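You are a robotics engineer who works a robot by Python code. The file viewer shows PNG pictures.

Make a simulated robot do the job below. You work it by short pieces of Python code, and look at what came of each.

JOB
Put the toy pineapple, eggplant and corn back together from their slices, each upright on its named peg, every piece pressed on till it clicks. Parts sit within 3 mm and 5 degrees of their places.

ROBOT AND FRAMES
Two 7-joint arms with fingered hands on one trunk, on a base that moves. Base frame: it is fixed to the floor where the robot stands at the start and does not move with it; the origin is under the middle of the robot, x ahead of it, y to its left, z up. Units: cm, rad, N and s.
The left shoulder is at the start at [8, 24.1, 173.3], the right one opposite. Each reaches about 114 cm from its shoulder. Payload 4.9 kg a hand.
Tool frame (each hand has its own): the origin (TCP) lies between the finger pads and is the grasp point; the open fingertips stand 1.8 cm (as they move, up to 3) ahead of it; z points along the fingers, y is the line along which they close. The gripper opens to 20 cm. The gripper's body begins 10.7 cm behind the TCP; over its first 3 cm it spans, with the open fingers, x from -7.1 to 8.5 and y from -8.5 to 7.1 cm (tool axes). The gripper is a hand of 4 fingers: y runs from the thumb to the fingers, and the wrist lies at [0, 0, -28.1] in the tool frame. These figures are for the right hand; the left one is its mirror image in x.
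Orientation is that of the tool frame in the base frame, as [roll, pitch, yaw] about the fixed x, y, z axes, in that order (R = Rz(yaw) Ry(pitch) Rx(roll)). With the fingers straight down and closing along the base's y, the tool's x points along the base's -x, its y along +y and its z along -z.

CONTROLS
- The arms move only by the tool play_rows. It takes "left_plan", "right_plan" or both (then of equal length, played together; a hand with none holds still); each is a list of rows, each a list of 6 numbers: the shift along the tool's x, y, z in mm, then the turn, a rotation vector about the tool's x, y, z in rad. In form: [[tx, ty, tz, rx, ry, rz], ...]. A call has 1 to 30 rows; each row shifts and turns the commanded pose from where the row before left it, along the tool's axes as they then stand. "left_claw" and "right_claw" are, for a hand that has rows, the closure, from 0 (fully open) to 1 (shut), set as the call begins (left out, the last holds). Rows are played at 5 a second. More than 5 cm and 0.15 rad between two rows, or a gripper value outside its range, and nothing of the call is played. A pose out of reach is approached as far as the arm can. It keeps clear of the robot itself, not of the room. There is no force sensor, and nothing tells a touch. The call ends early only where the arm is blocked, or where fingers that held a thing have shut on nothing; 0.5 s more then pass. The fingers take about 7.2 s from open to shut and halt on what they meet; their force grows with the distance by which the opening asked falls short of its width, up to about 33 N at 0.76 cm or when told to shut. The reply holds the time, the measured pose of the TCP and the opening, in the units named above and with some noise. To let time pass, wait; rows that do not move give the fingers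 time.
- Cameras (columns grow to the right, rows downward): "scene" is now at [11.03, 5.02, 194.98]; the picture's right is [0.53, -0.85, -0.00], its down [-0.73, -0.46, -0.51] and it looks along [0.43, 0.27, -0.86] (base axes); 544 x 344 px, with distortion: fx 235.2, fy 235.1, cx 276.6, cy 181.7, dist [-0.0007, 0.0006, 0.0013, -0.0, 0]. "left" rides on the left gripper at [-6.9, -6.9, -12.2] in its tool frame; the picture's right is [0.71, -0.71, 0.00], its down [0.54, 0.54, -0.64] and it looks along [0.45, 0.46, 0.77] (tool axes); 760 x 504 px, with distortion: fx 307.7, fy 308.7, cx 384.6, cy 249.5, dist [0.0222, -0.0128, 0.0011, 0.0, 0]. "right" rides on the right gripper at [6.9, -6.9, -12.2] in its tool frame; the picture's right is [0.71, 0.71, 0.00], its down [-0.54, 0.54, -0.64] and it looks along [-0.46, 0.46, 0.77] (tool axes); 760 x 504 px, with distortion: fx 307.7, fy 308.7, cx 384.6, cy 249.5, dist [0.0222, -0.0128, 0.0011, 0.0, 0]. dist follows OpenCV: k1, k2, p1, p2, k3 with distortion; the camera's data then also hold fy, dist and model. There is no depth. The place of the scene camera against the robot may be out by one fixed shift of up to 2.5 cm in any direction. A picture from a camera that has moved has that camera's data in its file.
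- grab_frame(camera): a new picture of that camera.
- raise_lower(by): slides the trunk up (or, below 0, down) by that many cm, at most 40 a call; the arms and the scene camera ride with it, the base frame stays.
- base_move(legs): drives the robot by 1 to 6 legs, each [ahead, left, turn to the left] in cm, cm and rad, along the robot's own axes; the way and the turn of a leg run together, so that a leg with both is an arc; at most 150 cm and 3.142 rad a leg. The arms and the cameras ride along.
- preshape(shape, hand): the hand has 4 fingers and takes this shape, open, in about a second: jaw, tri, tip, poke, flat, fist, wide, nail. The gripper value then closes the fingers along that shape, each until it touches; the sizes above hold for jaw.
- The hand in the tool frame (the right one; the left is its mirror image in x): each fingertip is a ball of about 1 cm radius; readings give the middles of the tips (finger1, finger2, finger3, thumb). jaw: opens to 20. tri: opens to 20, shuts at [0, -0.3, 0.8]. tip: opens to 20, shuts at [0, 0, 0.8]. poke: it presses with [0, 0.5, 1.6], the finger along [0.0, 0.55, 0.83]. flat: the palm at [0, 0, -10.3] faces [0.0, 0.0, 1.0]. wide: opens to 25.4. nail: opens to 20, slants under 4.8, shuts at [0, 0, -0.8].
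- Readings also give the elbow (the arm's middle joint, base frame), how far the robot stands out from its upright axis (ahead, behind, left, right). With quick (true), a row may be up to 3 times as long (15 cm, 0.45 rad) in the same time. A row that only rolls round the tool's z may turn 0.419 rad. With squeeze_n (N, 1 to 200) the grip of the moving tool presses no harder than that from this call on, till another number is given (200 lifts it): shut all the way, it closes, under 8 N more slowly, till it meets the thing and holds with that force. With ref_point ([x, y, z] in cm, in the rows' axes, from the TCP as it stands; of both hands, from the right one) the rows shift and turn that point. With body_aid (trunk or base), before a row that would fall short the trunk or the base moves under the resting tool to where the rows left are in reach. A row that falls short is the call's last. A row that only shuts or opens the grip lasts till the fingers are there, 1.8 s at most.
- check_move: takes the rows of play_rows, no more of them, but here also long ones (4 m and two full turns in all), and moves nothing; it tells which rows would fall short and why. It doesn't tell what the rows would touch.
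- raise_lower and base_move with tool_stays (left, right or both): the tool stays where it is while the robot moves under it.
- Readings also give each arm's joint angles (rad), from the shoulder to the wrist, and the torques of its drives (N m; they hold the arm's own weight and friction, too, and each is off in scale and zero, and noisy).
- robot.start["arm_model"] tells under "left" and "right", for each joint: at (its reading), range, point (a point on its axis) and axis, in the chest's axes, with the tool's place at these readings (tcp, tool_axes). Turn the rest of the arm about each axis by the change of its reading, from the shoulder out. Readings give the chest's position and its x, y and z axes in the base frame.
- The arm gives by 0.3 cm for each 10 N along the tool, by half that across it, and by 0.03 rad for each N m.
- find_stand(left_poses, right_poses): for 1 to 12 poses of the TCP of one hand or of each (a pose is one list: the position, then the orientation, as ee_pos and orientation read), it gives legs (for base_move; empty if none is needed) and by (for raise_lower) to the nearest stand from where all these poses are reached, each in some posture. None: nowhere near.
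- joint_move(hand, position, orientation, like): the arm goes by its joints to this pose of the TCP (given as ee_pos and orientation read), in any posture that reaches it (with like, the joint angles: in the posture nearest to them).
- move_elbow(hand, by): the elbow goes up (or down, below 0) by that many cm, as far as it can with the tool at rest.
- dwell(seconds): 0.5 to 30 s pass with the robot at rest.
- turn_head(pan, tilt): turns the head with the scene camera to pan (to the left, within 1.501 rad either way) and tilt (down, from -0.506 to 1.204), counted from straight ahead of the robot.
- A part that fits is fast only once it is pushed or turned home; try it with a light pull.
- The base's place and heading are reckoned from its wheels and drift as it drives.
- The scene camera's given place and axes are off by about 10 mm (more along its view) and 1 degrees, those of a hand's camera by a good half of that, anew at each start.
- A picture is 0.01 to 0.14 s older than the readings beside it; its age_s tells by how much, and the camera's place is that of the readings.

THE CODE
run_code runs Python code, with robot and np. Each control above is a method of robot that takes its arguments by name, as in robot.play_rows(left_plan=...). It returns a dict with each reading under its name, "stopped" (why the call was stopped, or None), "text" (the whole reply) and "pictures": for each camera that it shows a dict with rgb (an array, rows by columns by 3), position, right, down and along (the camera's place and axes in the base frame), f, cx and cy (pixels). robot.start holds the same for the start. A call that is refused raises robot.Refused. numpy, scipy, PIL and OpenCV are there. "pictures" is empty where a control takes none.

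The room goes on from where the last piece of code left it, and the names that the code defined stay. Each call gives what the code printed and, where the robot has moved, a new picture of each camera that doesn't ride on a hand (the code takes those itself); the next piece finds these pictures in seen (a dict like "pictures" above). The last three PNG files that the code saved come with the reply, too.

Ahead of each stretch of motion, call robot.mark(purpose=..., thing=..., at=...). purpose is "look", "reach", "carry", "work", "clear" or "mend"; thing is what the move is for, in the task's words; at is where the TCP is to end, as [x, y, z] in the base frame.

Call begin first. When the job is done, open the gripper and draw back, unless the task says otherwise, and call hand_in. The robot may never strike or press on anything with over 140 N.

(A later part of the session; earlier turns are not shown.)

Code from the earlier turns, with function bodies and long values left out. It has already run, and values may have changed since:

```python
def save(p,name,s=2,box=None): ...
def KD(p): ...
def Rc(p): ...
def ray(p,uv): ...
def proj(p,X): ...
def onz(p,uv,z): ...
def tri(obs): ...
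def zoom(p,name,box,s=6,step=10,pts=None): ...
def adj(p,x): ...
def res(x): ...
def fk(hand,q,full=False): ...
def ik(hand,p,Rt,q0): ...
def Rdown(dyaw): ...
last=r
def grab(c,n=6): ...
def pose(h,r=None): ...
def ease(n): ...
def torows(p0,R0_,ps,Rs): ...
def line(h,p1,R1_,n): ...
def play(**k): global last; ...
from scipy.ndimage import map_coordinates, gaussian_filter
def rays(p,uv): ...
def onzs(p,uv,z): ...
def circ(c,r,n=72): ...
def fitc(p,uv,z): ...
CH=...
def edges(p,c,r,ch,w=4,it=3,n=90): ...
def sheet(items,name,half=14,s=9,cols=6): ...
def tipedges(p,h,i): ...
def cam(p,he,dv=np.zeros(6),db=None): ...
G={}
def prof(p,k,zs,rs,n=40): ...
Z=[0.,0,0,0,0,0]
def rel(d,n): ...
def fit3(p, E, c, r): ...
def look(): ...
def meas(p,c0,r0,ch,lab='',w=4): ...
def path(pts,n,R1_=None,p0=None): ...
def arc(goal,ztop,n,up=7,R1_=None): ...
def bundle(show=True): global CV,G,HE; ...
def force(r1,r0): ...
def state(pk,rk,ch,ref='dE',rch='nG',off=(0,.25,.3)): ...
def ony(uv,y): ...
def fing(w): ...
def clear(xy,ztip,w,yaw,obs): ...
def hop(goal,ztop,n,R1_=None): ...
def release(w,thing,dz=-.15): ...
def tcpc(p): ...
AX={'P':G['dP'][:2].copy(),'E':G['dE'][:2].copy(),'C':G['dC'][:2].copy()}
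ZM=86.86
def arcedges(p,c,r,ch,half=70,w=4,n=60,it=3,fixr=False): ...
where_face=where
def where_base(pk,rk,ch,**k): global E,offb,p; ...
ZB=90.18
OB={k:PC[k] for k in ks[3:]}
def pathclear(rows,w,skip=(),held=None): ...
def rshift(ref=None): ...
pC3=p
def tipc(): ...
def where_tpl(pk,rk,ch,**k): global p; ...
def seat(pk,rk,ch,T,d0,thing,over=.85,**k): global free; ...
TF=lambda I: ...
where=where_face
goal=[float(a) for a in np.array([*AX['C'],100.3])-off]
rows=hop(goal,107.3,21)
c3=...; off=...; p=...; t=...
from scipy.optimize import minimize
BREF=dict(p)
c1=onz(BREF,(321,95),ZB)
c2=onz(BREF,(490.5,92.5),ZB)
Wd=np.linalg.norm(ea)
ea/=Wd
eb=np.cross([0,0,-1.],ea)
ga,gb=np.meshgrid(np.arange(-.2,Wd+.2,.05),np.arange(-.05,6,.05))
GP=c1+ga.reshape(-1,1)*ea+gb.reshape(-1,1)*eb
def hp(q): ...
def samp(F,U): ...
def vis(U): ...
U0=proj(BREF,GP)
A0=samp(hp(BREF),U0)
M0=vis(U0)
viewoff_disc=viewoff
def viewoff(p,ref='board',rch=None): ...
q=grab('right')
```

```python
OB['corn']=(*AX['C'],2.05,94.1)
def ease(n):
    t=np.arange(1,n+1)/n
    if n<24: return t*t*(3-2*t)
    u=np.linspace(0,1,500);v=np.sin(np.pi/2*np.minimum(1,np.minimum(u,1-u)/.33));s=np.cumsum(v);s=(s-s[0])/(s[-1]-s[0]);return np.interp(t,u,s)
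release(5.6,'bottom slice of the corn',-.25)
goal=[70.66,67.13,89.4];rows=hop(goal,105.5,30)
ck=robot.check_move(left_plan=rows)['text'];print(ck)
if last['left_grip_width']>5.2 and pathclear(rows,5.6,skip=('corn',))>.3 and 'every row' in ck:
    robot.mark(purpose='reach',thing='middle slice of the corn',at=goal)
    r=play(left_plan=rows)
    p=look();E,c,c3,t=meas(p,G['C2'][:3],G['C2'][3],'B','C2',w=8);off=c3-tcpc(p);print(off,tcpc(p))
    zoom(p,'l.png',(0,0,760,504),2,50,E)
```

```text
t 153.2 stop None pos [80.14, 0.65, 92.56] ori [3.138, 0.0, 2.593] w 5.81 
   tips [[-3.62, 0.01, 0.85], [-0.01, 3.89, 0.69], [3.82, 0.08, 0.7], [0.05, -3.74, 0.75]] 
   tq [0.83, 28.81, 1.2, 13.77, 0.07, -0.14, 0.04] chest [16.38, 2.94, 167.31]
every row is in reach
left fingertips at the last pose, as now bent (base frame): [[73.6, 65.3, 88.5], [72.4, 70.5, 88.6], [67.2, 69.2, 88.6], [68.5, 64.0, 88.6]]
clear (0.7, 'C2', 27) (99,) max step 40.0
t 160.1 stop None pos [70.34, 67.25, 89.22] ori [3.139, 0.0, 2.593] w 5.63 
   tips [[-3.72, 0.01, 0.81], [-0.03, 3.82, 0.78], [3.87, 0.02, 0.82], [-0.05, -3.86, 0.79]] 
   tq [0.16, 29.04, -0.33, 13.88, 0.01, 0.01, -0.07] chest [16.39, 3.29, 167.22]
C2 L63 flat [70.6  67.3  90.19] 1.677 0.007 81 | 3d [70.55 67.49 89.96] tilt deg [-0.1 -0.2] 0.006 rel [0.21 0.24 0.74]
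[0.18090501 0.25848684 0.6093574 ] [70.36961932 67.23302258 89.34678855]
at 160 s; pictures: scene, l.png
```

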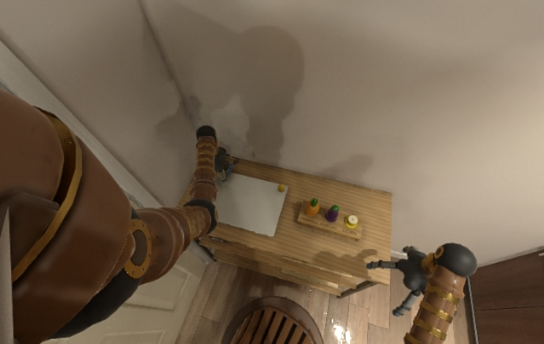

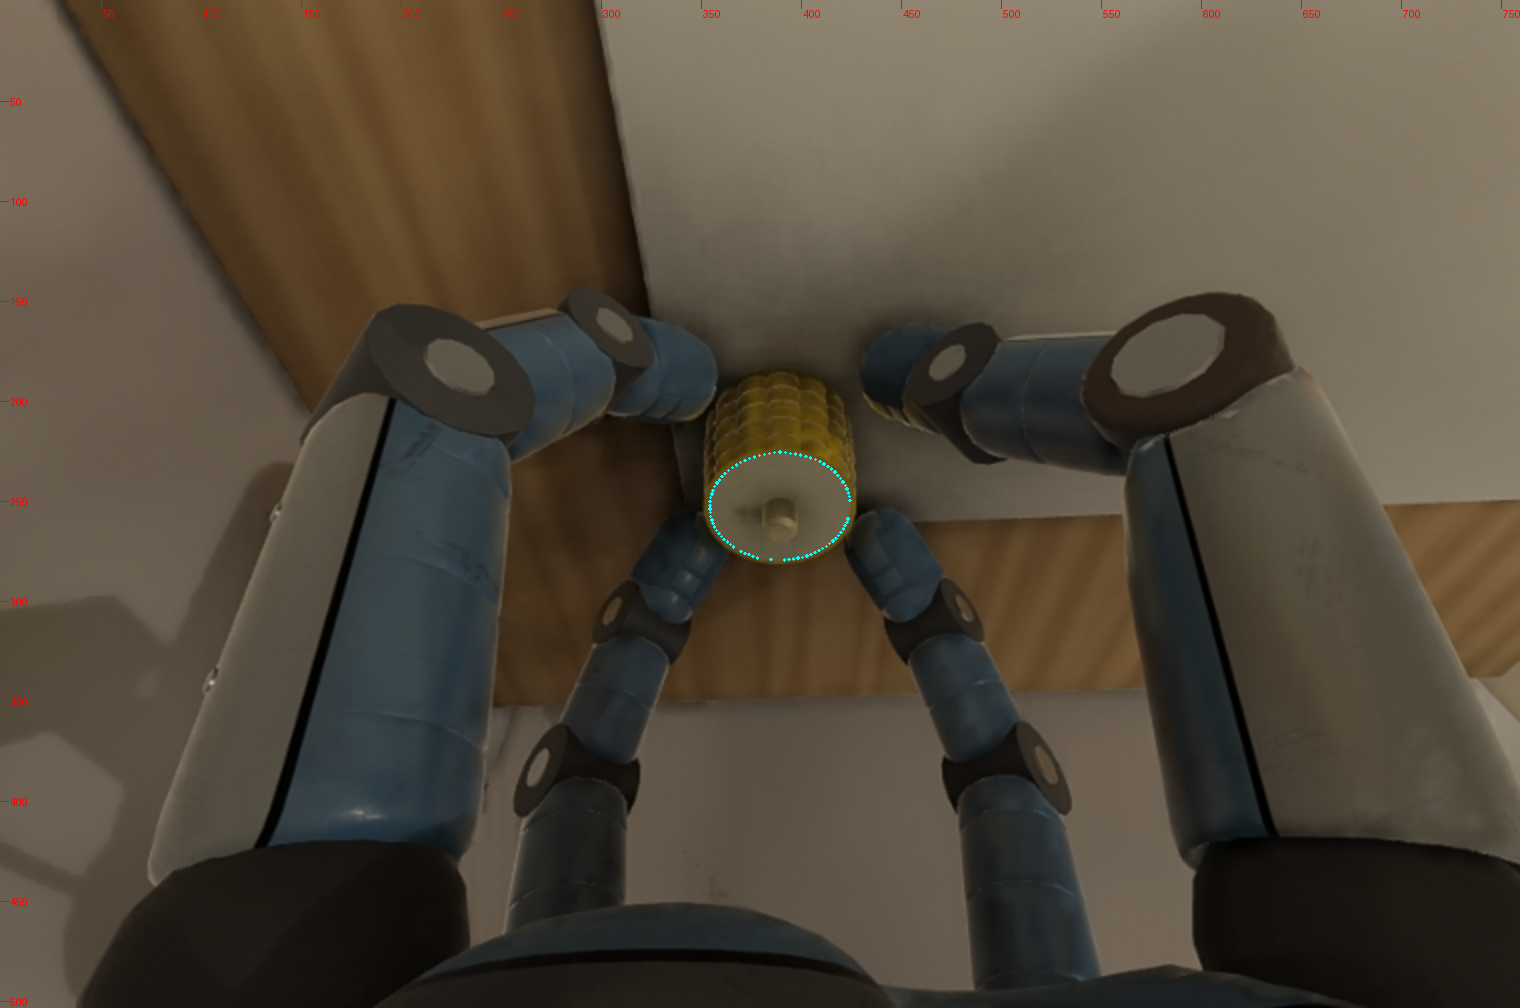

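```python
OB.pop('C2');G['C2'][3]=1.68;AX['C']=np.array([79.975,1.168]);c3=c
r=play(left_plan=rel([.25,-.08,0],1)+[Z]*4,left_claw=1)
p=look();E,c,c3,t=meas(p,c3,G['C2'][3],'B','C2',w=7);off=c3-tcpc(p);print('in hand',off,tipc())
goal=[float(a) for a in np.array([*AX['C'],93.45+3.3+6.5])-off];rows=hop(goal,107,28)
if 3<last['left_grip_width']<4.2 and np.abs(t).max()<.03 and pathclear(rows,3.8,held=(2.05,2.6))>1:
    robot.mark(purpose='carry',thing='middle slice of the corn',at=goal)
    r=play(left_plan=rows)
    p=look();E,c,c3,t=meas(p,tcpc(p)+off,G['C2'][3],'B','C2',w=7);off=c3-tcpc(p);print('in hand',off,tipc())
    E2,c,d3,t=meas(p,[*AX['C'],93.45],G['C1'][3],'B','C1',w=6);print('d',c-c3,d3-c3);viewoff(p)
    zoom(p,'l.png',(200,0,580,420),3,50,np.vstack([E,E2]))
```

```text
t 161.6 stop None pos [70.58, 67.06, 89.31] ori [3.139, 0.0, 2.593] w 3.26 
   tips [[-2.63, 0.02, 0.76], [0.0, 2.63, 0.81], [2.62, 0.01, 0.84], [0.07, -2.55, 0.82]] 
   tq [0.83, 29.18, -0.82, 13.45, 0.09, -0.08, -0.02] chest [16.39, 3.29, 167.22]
C2 L64 flat [70.76 67.35 90.19] 1.668 0.006 88 | 3d [70.74 67.42 90.1 ] tilt deg [ 0.  -0.1] 0.006 rel [0.16 0.36 0.79]
in hand [-0.02938079  0.2417313   0.81891073] [0.00048088 0.16378229 0.00036297]
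clear (3.6, 'crown', 18) (2.7, 'crown', 19) max step 40.0
t 168.3 stop None pos [80.34, 1.09, 102.32] ori [3.138, 0.0, 2.593] w 3.18 
   tips [[-2.46, 0.03, 0.79], [0.0, 2.63, 0.81], [2.46, -0.03, 0.68], [-0.03, -2.34, 0.85]] 
   tq [0.3, 28.68, 1.81, 13.65, 0.17, -0.06, -0.07] chest [16.47, 2.9, 167.26]
C2 L65 flat [ 80.29   1.34 103.36] 1.687 0.009 89 | 3d [ 80.31   1.26 103.46] tilt deg [-0.6  0.4] 0.006 rel [-0.03  0.17  1.14]
in hand [-0.0062086   0.26656394  0.91222933] [0.05097013 0.255981   0.0008802 ]
C1 L65 flat [80.14  0.98 93.45] 1.862 0.011 70 | 3d [80.14  0.97 93.46] tilt deg [-0.4 -0.7] 0.01 rel [-0.2  -0.12 -8.86]
d [ -0.17949957  -0.28456005 -10.00657145] [-0.1783943  -0.290759   -9.99232798]
  view offset [ 0.163 -0.169  0.053] ncc 0.91
at 168 s; pictures: scene, l.png
```

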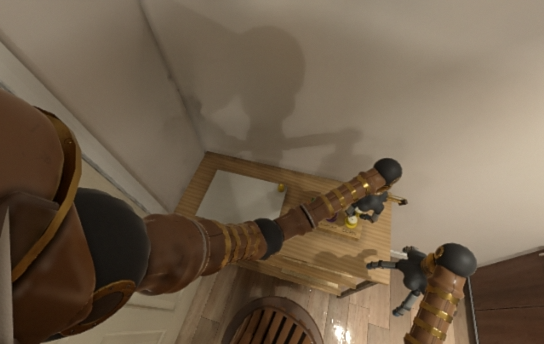

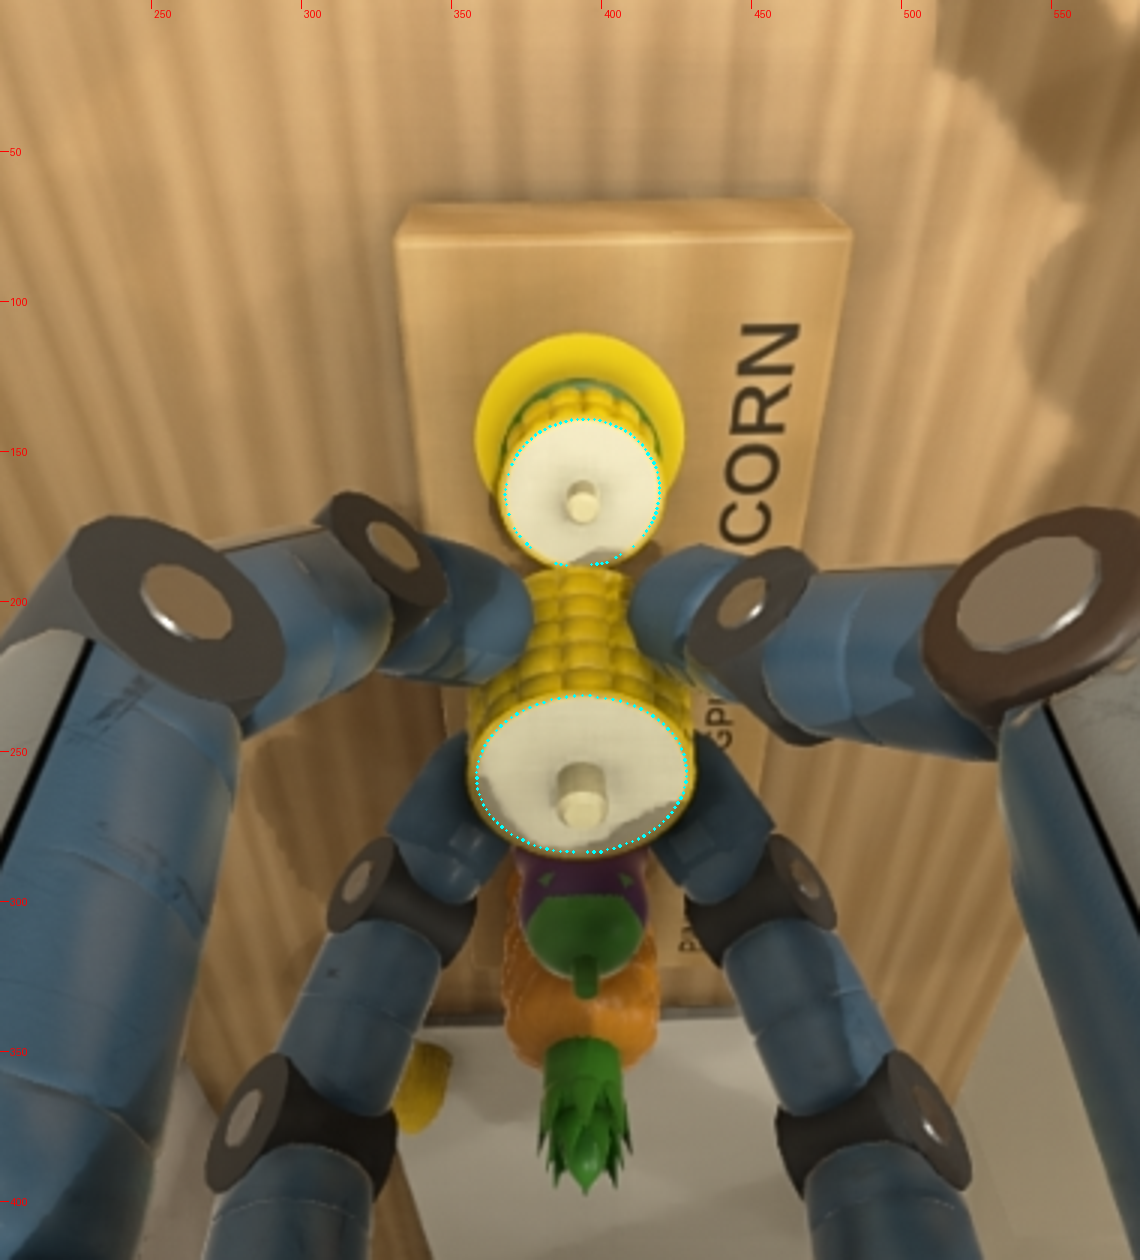

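```python
seat('C2',G['C2'][3],'B',np.array([*AX['C'],93.43+3.3]),np.array([-.18,-.27,-5.5]),'middle slice of the corn')
q=grab('right');zoom(q,'r.png',(340,310,480,400),8)
print(tri([(CV['L11'],(317,54)),(pC3,(19,236))]),tri([(CV['L11'],(317,54)),(CV['R0'],(388,346.5)),(CV['R1'],(449.5,330))]))
G['C3']=np.array([79.8,37.25,ZM])
sheet([('C3',q,proj(q,G['C3']+[0,0,1.7])[0],prof(q,'C3',ZM+np.array([0,1.2,2.4,3.5]),[1.79,1.6,1.25,.4],24)) for q in(pC3,CV['R1'])],'c.png',68,5)
```

```text
t 169.8 stop None pos [80.03, 0.85, 97.02] ori [3.138, -0.001, 2.593] w 3.18 
   tips [[-2.46, 0.03, 0.79], [0.0, 2.63, 0.81], [2.46, -0.03, 0.68], [-0.03, -2.34, 0.85]] 
   tq [1.01, 29.55, 1.69, 14.35, 0.0, 0.03, -0.14] chest [16.47, 2.9, 167.26]
C2 L66 flat [79.88  0.94 97.85] 1.673 0.008 81 | 3d [79.87  0.94 97.84] tilt deg [-0.5  0.4] 0.006 rel [-0.16  0.09  0.82]
  view offset [ 0.015 -0.199 -0.08 ] ncc 0.84
  piece in model frame [79.857  1.143 97.92 ] in hand [-0.01  0.27  0.9 ] F [-0.3 -0.2 -0.5]
to go [ 0.11782785  0.02452458 -1.18984287]
t 171.1 stop None pos [80.05, 0.76, 96.14] ori [3.138, -0.001, 2.595] w 3.3 
   tips [[-2.43, 0.05, 0.6], [0.08, 2.6, 0.77], [2.46, -0.03, 0.68], [-0.01, -2.37, 0.69]] 
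   tq [0.58, 16.23, 1.14, 3.85, -0.03, 2.85, -0.09] chest [15.96, 2.93, 167.32]
C2 L67 flat [80.12  1.13 96.99] 1.703 0.006 80 | 3d [80.15  1.03 97.1 ] tilt deg [ 0.3 -0.4] 0.005 rel [0.1  0.27 0.96]
  view offset [ 0.108 -0.078 -0.1  ] ncc 0.84
  piece in model frame [80.047  1.106 97.201] in hand [-0.01  0.25  1.02] F [-9.1  4.4 32.6]
left [-0.07173131  0.06151604 -0.47105136]
(array([79.68077228, 37.10838757, 90.7431256 ]), [array([0.4, 0.6]), array([-0.4, -0.3])]) (array([79.73258911, 37.10594758, 90.6205354 ]), [array([-0.7, -0.5]), array([0. , 0.1]), array([ 0.1, -0.1])])
at 171 s; pictures: scene, l.png, r.png, c.png
```

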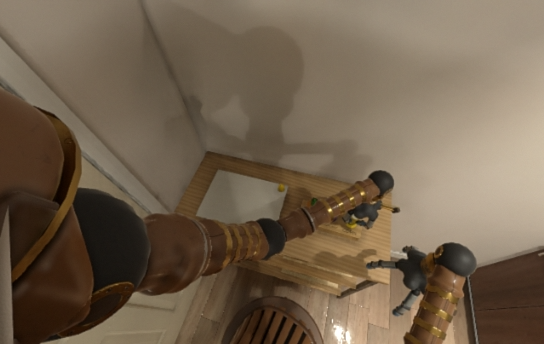

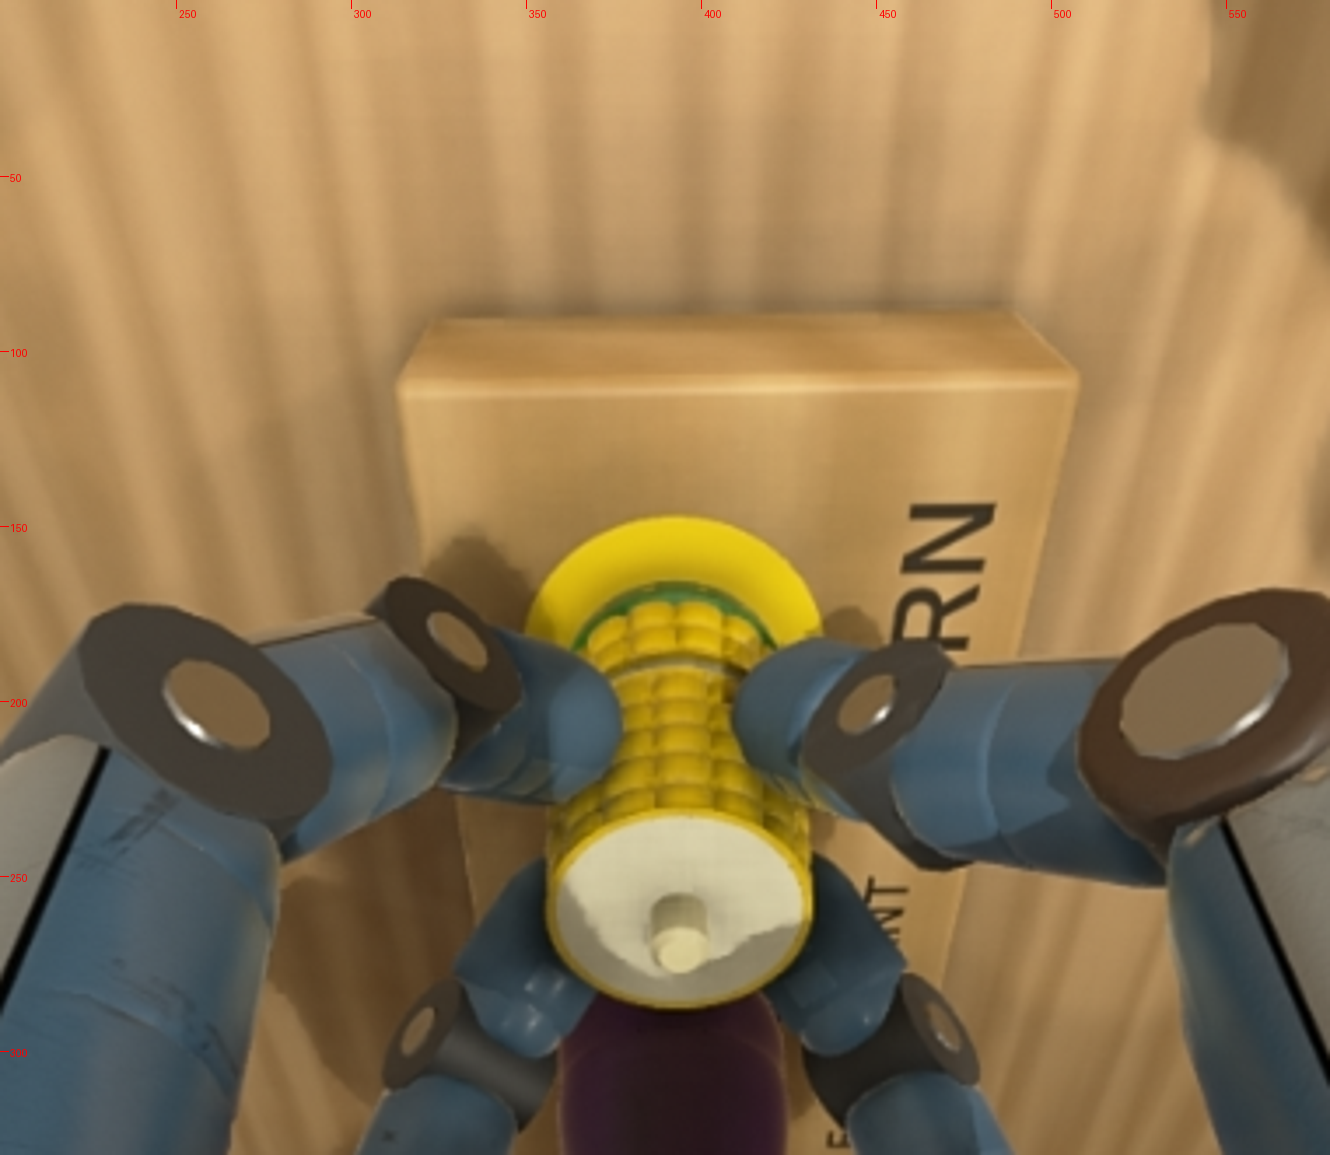

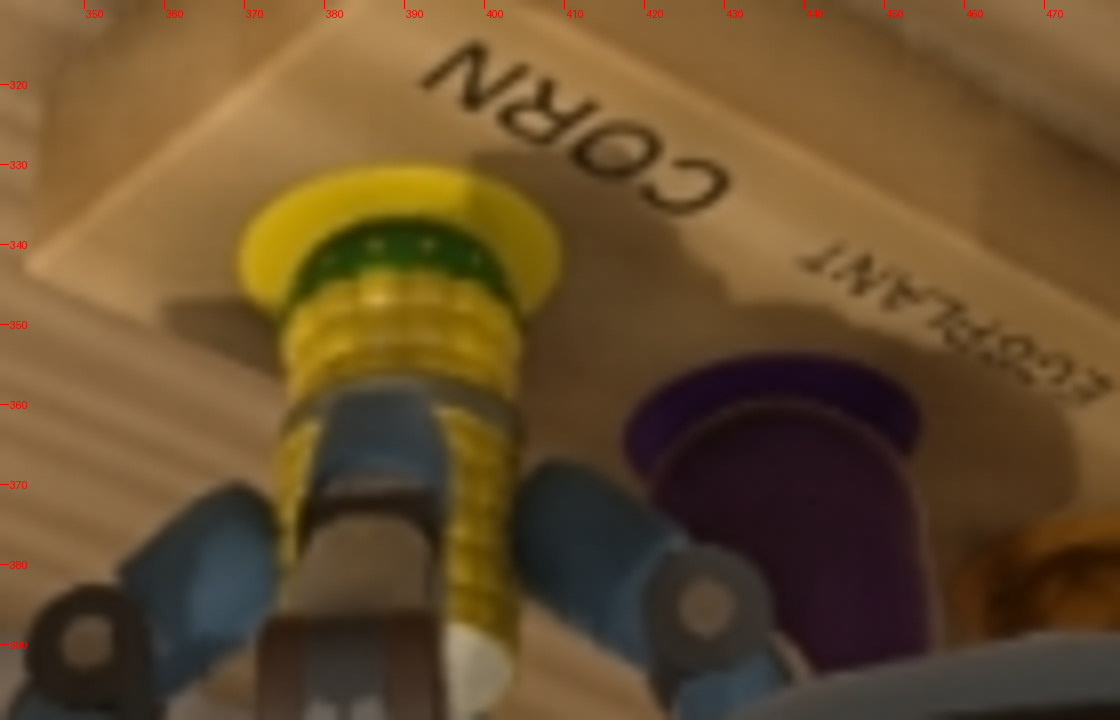

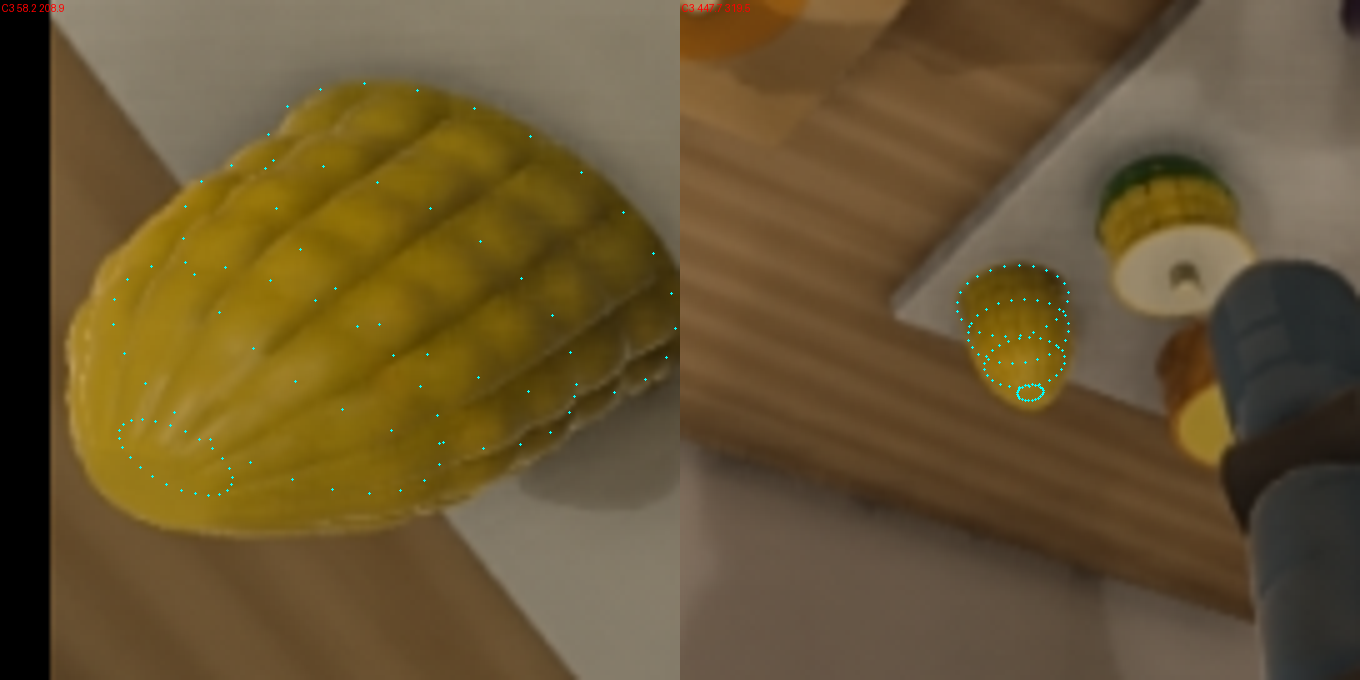

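```python
T=np.array([*AX['C'],96.73])
robot.mark(purpose='mend',thing='middle slice of the corn',at=[80.0,0.9,96.7])
play(left_plan=rel([0,0,1.4],3)+rel([-.06,.05,.3],1));m,t=where('C2',G['C2'][3],'B');print(T-m,tipc())
E,c,rr,sd=arcedges(p,G['dC'][:3],2.81,'Y',half=60,w=6,fixr=True);print(c-G['dC'][:3],sd)
zoom(p,'l.png',(320,130,470,310),6,10,E)
```

```text
t 172.3 stop None pos [79.97, 0.78, 96.75] ori [3.138, 0.0, 2.593] w 3.3 
   tips [[-2.43, 0.05, 0.6], [0.03, 2.65, 0.79], [2.46, -0.03, 0.68], [-0.01, -2.37, 0.69]] 
   tq [0.62, 28.64, 1.98, 14.19, 0.06, 0.11, 0.06] chest [16.44, 2.9, 167.3]
C2 L68 flat [80.1   1.02 97.62] 1.666 0.006 74 | 3d [80.09  1.08 97.55] tilt deg [-0.3  0.4] 0.005 rel [0.12 0.3  0.8 ]
  view offset [ 0.129 -0.071 -0.029] ncc 0.84
  piece in model frame [79.957  1.149 97.58 ] in hand [-0.02  0.27  0.95] F [-0.4  0.1  0.7]
[ 0.01835971  0.01948145 -0.85027854] [0.03556383 0.25953703 0.00086224]
[ 0.12193335 -0.07665118  0.        ] 0.006860316826247107
at 172 s; pictures: scene, l.png
```

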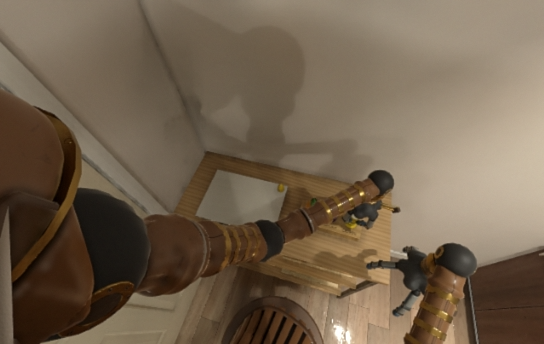

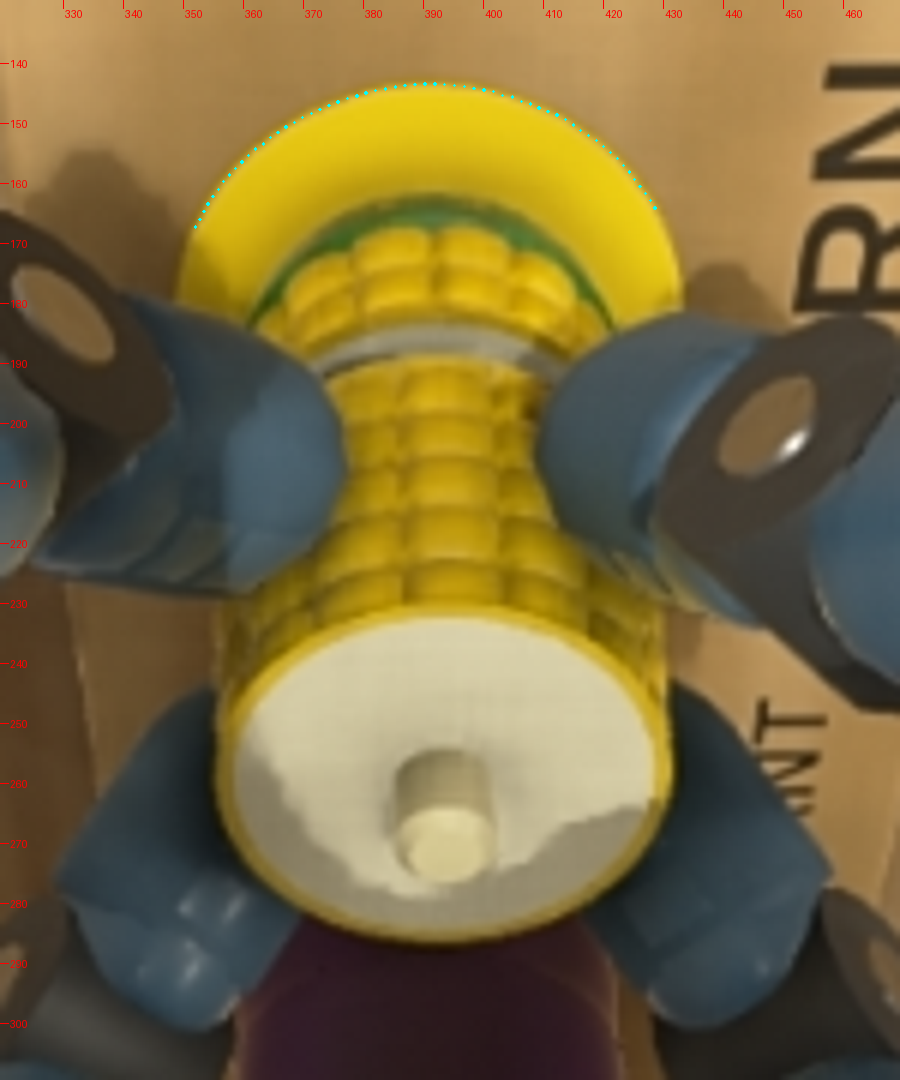

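```python
robot.mark(purpose='mend',thing='middle slice of the corn',at=[80.0,0.8,95.9])
play(left_plan=rel([0,.03,-.85],4));m,t=where('C2',G['C2'][3],'B');print(T-m)
if m[2]-T[2]<.33:
    robot.mark(purpose='work',thing='middle slice of the corn',at=[80.0,0.8,95.8])
    play(left_plan=rel([0,0,-.85],3));m,t=where('C2',G['C2'][3],'B');print(T-m)
    if np.linalg.norm(T-m)<.2:
        play(left_plan=rel([0,0,.85+.2],4));m2,t=where('C2',G['C2'][3],'B');print('pull moved',m2-m)
zoom(p,'l.png',(320,130,470,310),6,10)
q=grab('right');zoom(q,'r.png',(340,310,480,400),8)
```

```text
t 173.3 stop None pos [80.07, 1.0, 95.75] ori [3.138, 0.0, 2.593] w 3.3 
   tips [[-2.43, 0.05, 0.6], [0.03, 2.65, 0.79], [2.46, -0.03, 0.68], [-0.01, -2.37, 0.69]] 
   tq [0.29, 29.15, 2.12, 14.22, 0.21, -0.05, -0.11] chest [16.43, 2.92, 167.31]
C2 L69 flat [80.04  1.31 96.73] 1.678 0.005 67 | 3d [80.04  1.3  96.73] tilt deg [-0.3  0.4] 0.004 rel [-0.03  0.3   0.98]
  view offset [ 0.067  0.072 -0.013] ncc 0.83
  piece in model frame [79.976  1.232 96.744] in hand [-0.01  0.27  0.96] F [ 0.3  0.3 -0.5]
[-0.00135814 -0.06376821 -0.01356165]
t 174.2 stop None pos [80.13, 0.89, 95.63] ori [3.138, -0.001, 2.593] w 3.31 
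   tips [[-2.43, 0.05, 0.6], [0.03, 2.65, 0.79], [2.46, -0.03, 0.68], [-0.01, -2.37, 0.69]] 
   tq [0.27, 22.67, 2.1, 7.5, -0.22, 1.56, -0.11] chest [16.08, 2.93, 167.36]
C2 L70 flat [80.15  1.24 96.58] 1.684 0.005 79 | 3d [80.16  1.21 96.62] tilt deg [-0.1  0.2] 0.005 rel [0.03 0.32 0.99]
  view offset [ 0.199  0.009 -0.001] ncc 0.85
  piece in model frame [79.958  1.196 96.62 ] in hand [-0.01  0.26  1.  ] F [-5.5  1.9 18.3]
[ 0.01683204 -0.02816884  0.11036012]
t 175.4 stop None pos [80.06, 1.06, 95.85] ori [3.138, -0.001, 2.593] w 3.3 
   tips [[-2.43, 0.05, 0.6], [0.03, 2.65, 0.79], [2.46, -0.03, 0.68], [-0.01, -2.37, 0.69]] 
   tq [0.13, 33.09, 1.6, 17.67, 0.23, 0.33, 0.08] chest [16.57, 2.88, 167.38]
C2 L71 flat [80.22  1.23 96.84] 1.667 0.006 70 | 3d [80.21  1.27 96.79] tilt deg [-0.3  0.5] 0.004 rel [0.15 0.21 0.94]
  view offset [0.28  0.056 0.179] ncc 0.83
  piece in model frame [79.927  1.217 96.606] in hand [-0.01  0.26  0.94] F [-0.5  1.3 -6.4]
pull moved [-0.0309199   0.02047783 -0.01359758]
at 175 s; pictures: scene, l.png, r.png
```

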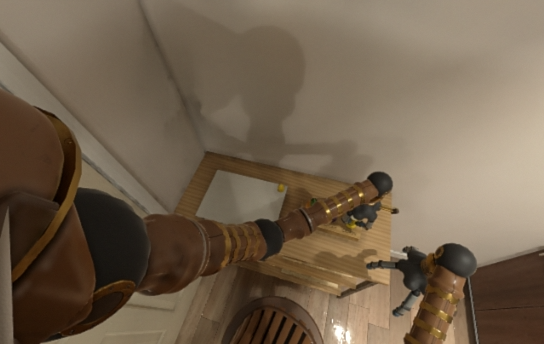

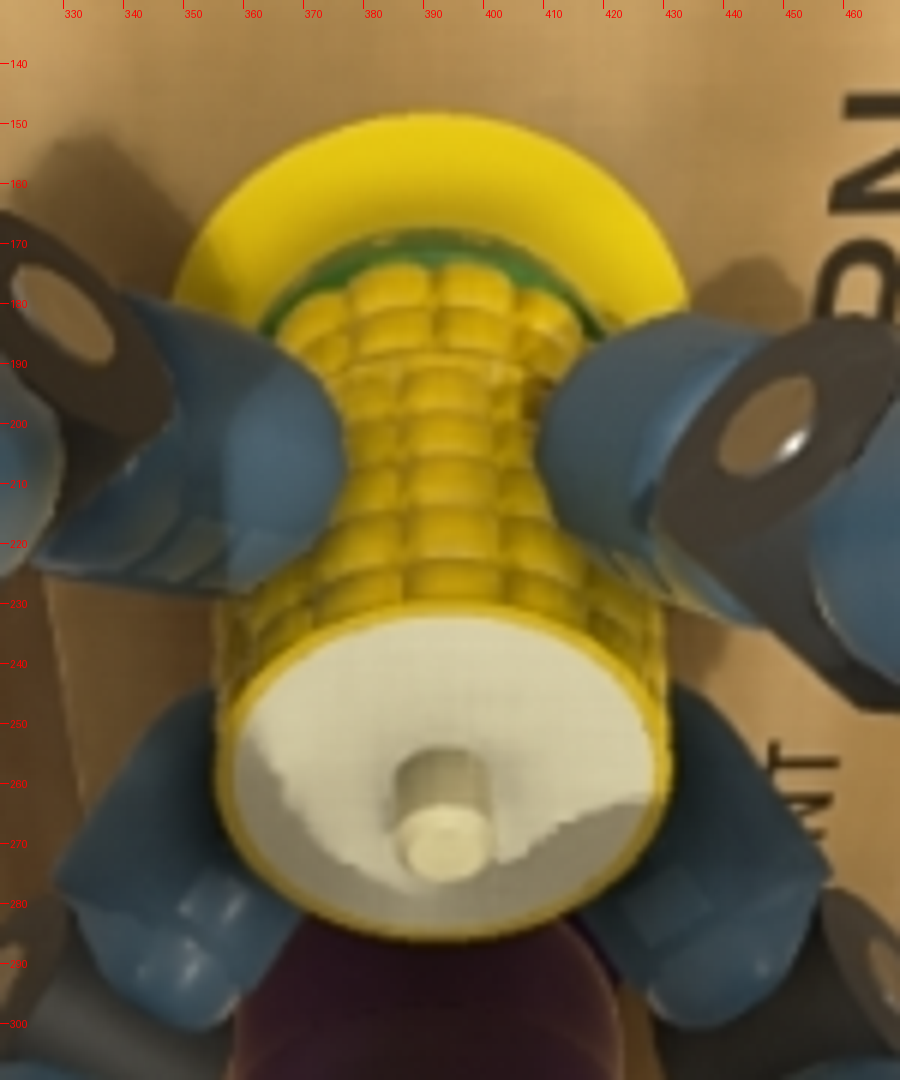

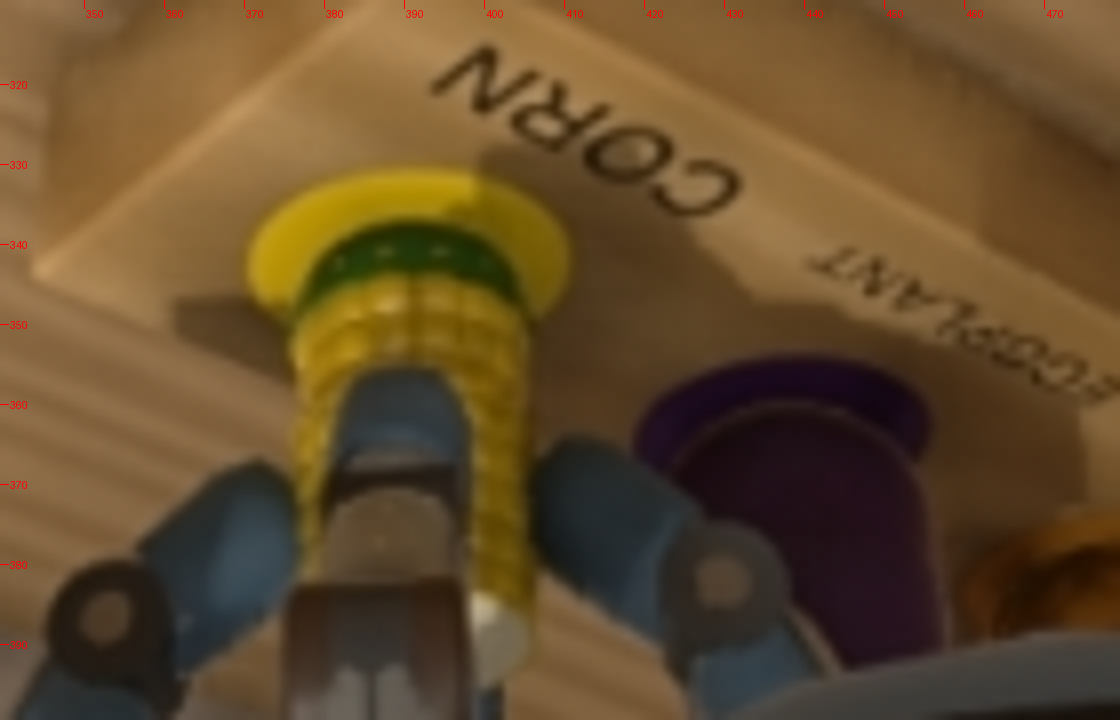

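```python
OB['corn']=(*AX['C'],2.05,97.3);AX['C2']=np.array([79.945,1.2])
release(5.3,'middle slice of the corn',-.25)
goal=[79.76,37.05,88.95];rows=hop(goal,105.5,20)
if last['left_grip_width']>4.9 and pathclear(rows,5.3,skip=('corn',))>.3:
    robot.mark(purpose='reach',thing='tip of the corn',at=goal)
    r=play(left_plan=rows)
    p=look();E,c,rr,sd=arcedges(p,[79.75,37.2,ZM],1.79,'nB',w=8);print(c,rr,sd,tcpc(p),c-tcpc(p))
    zoom(p,'l.png',(0,0,760,504),2,50,E)
    zoom(p,'l2.png',(320,160,470,310),7,10,np.vstack([E,proj(p,c+np.outer(np.arange(0,4.1,.5),[0,0,1]))]))
```

```text
t 176.5 stop None pos [80.06, 0.91, 95.63] ori [3.138, 0.0, 2.593] w 5.33 
   tips [[-3.55, 0.01, 0.74], [0.0, 3.56, 0.78], [3.48, 0.02, 0.8], [0.05, -3.57, 0.82]] 
   tq [0.55, 28.73, 1.8, 14.12, -0.01, -0.01, 0.02] chest [16.46, 2.83, 167.34]
clear (0.6, 'C3', 17) (99,) max step 44.0
t 181.3 stop None pos [79.77, 37.01, 89.02] ori [3.139, 0.0, 2.593] w 5.47 
   tips [[-3.58, 0.06, 0.81], [0.0, 3.56, 0.78], [3.51, -0.05, 0.8], [0.05, -3.57, 0.82]] 
   tq [-0.05, 26.21, 0.63, 13.16, 0.13, -0.03, 0.04] chest [16.43, 3.18, 167.29]
[79.56435683 37.10056027 86.86      ] 1.8098487787197504 0.00586933239440613 [79.68352088 36.99415696 89.05891675] [-0.11916404  0.10640332 -2.19891675]
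at 181 s; pictures: scene, l.png, l2.png
```

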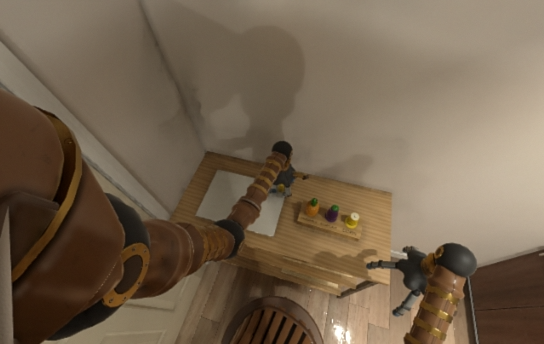

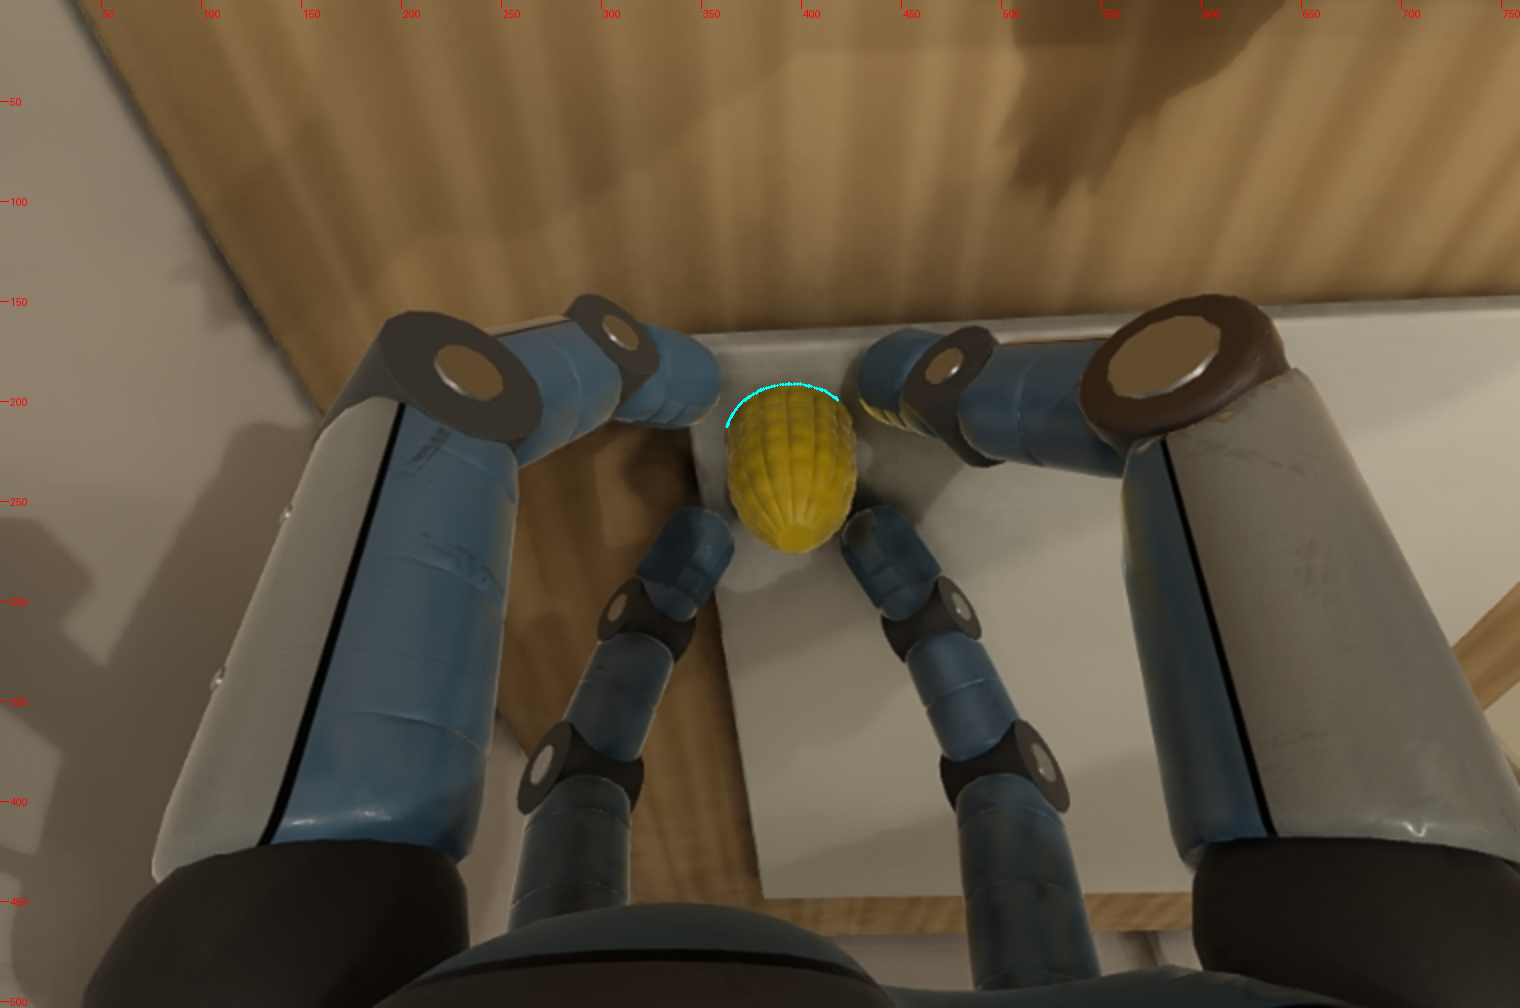

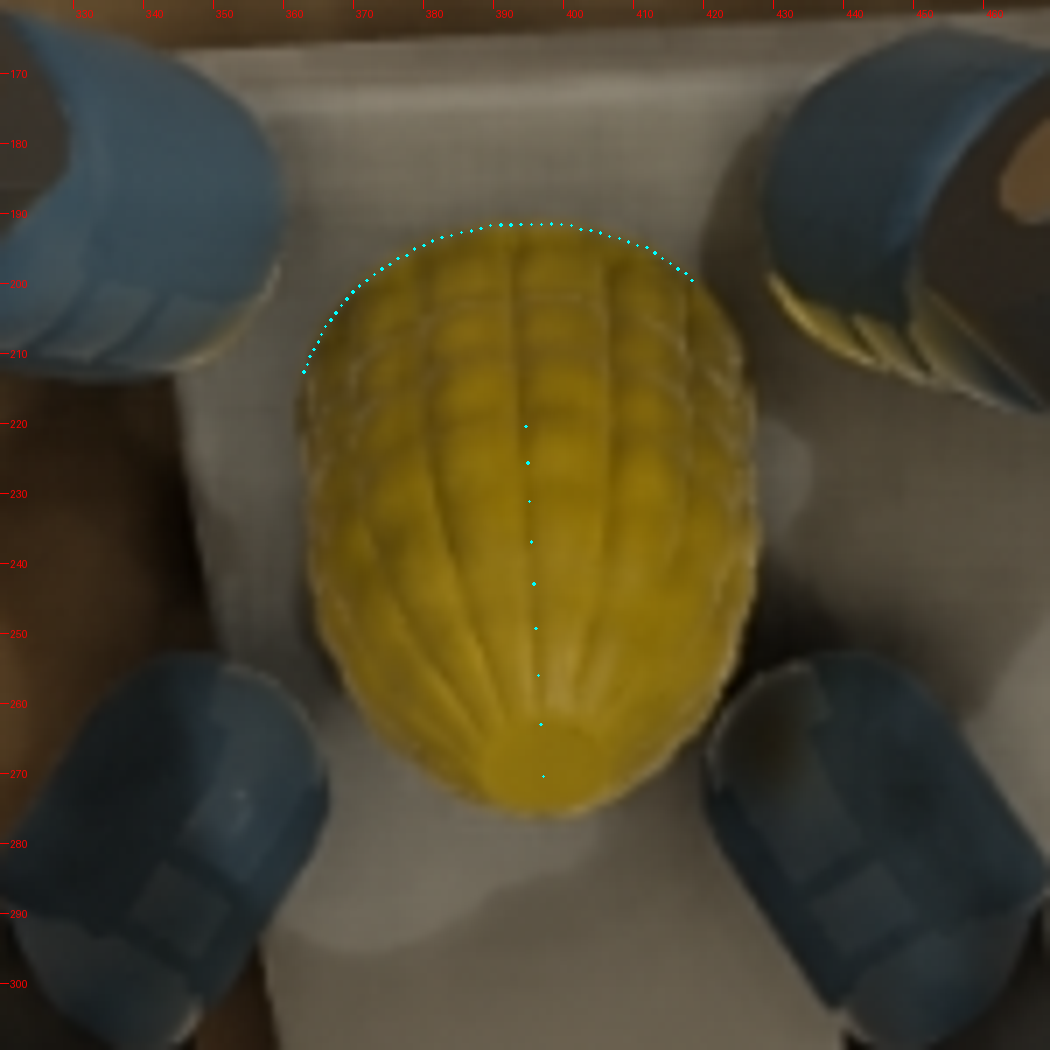

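```python
OB.pop('C3');pT0=p;offb0=c-tcpc(p)
r=play(left_plan=rel([-.09,-.03,-.12],1)+[Z]*5,left_claw=1)
p=look();E,c,rr,sd=arcedges(p,tcpc(p)+[-.03,.15,-2.05],1.8,'nB',half=22,fixr=True,w=8);offb=c-tcpc(p);print(offb,sd,tipc());pT1=p
zoom(p,'l1.png',(320,160,470,310),7,10,np.vstack([E,proj(p,c+np.outer(np.arange(0,4.1,.5),[0,0,1]))]))
goal=[float(a) for a in np.array([*AX['C2'],96.62+7])-offb];rows=hop(goal,106.5,20)
if last['left_grip_width']>2.4 and pathclear(rows,3,held=(1.9,2.3))>1:
    robot.mark(purpose='carry',thing='tip of the corn',at=goal)
    r=play(left_plan=rows)
    p=look();E,c,rr,sd=arcedges(p,tcpc(p)+offb,1.8,'nB',half=22,fixr=True,w=5);offb=c-tcpc(p);print(c,offb,sd,tipc())
    E2,c2,d3,t=meas(p,[*AX['C2'],96.62],G['C2'][3],'B','C2',w=6);print('d',c2-c,d3-c);viewoff(p)
    zoom(p,'l2.png',(320,130,470,310),7,10,np.vstack([E,E2,proj(p,c+np.outer(np.arange(0,4.1,.5),[0,0,1]))]))
```

```text
t 183.0 stop None pos [79.78, 36.84, 88.91] ori [3.139, 0.0, 2.593] w 3.09 
   tips [[-2.28, 0.0, 0.64], [0.02, 2.19, 0.71], [2.27, -0.03, 0.67], [-0.02, -2.26, 0.67]] 
   tq [0.14, 25.87, 0.55, 14.08, 0.14, -0.19, -0.09] chest [16.45, 3.18, 167.29]
[-0.09670315  0.14330169 -2.05      ] 0.009233363567491685 [-0.0386305   0.09978805  0.00016852]
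clear (3.3, 'crown', 12) (2.8, 'crown', 11) max step 39.0
t 188.0 stop None pos [80.0, 1.1, 105.72] ori [3.138, 0.0, 2.593] w 3.08 
   tips [[-2.2, 0.07, 0.75], [0.02, 2.19, 0.71], [2.27, -0.03, 0.67], [-0.02, -2.26, 0.67]] 
   tq [-0.38, 28.91, 2.81, 14.44, 0.13, -0.12, -0.15] chest [16.45, 2.95, 167.46]
[ 79.90119716   1.27256888 103.7019665 ] [-0.04962733  0.07880243 -2.05      ] 0.006322408141436392 [-0.07276098  0.12064736  0.00023352]
C2 L74 flat [80.08  1.11 96.62] 1.684 0.021 75 | 3d [80.08  1.1  96.64] tilt deg [-1.2 -1.2] 0.018 rel [ 0.08  0.   -9.08]
d [ 0.17404519 -0.16446925 -7.0819665 ] [ 0.17571858 -0.17100283 -7.06066524]
  view offset [ 0.104 -0.059 -0.014] ncc 0.93
at 188 s; pictures: scene, l1.png, l2.png
```

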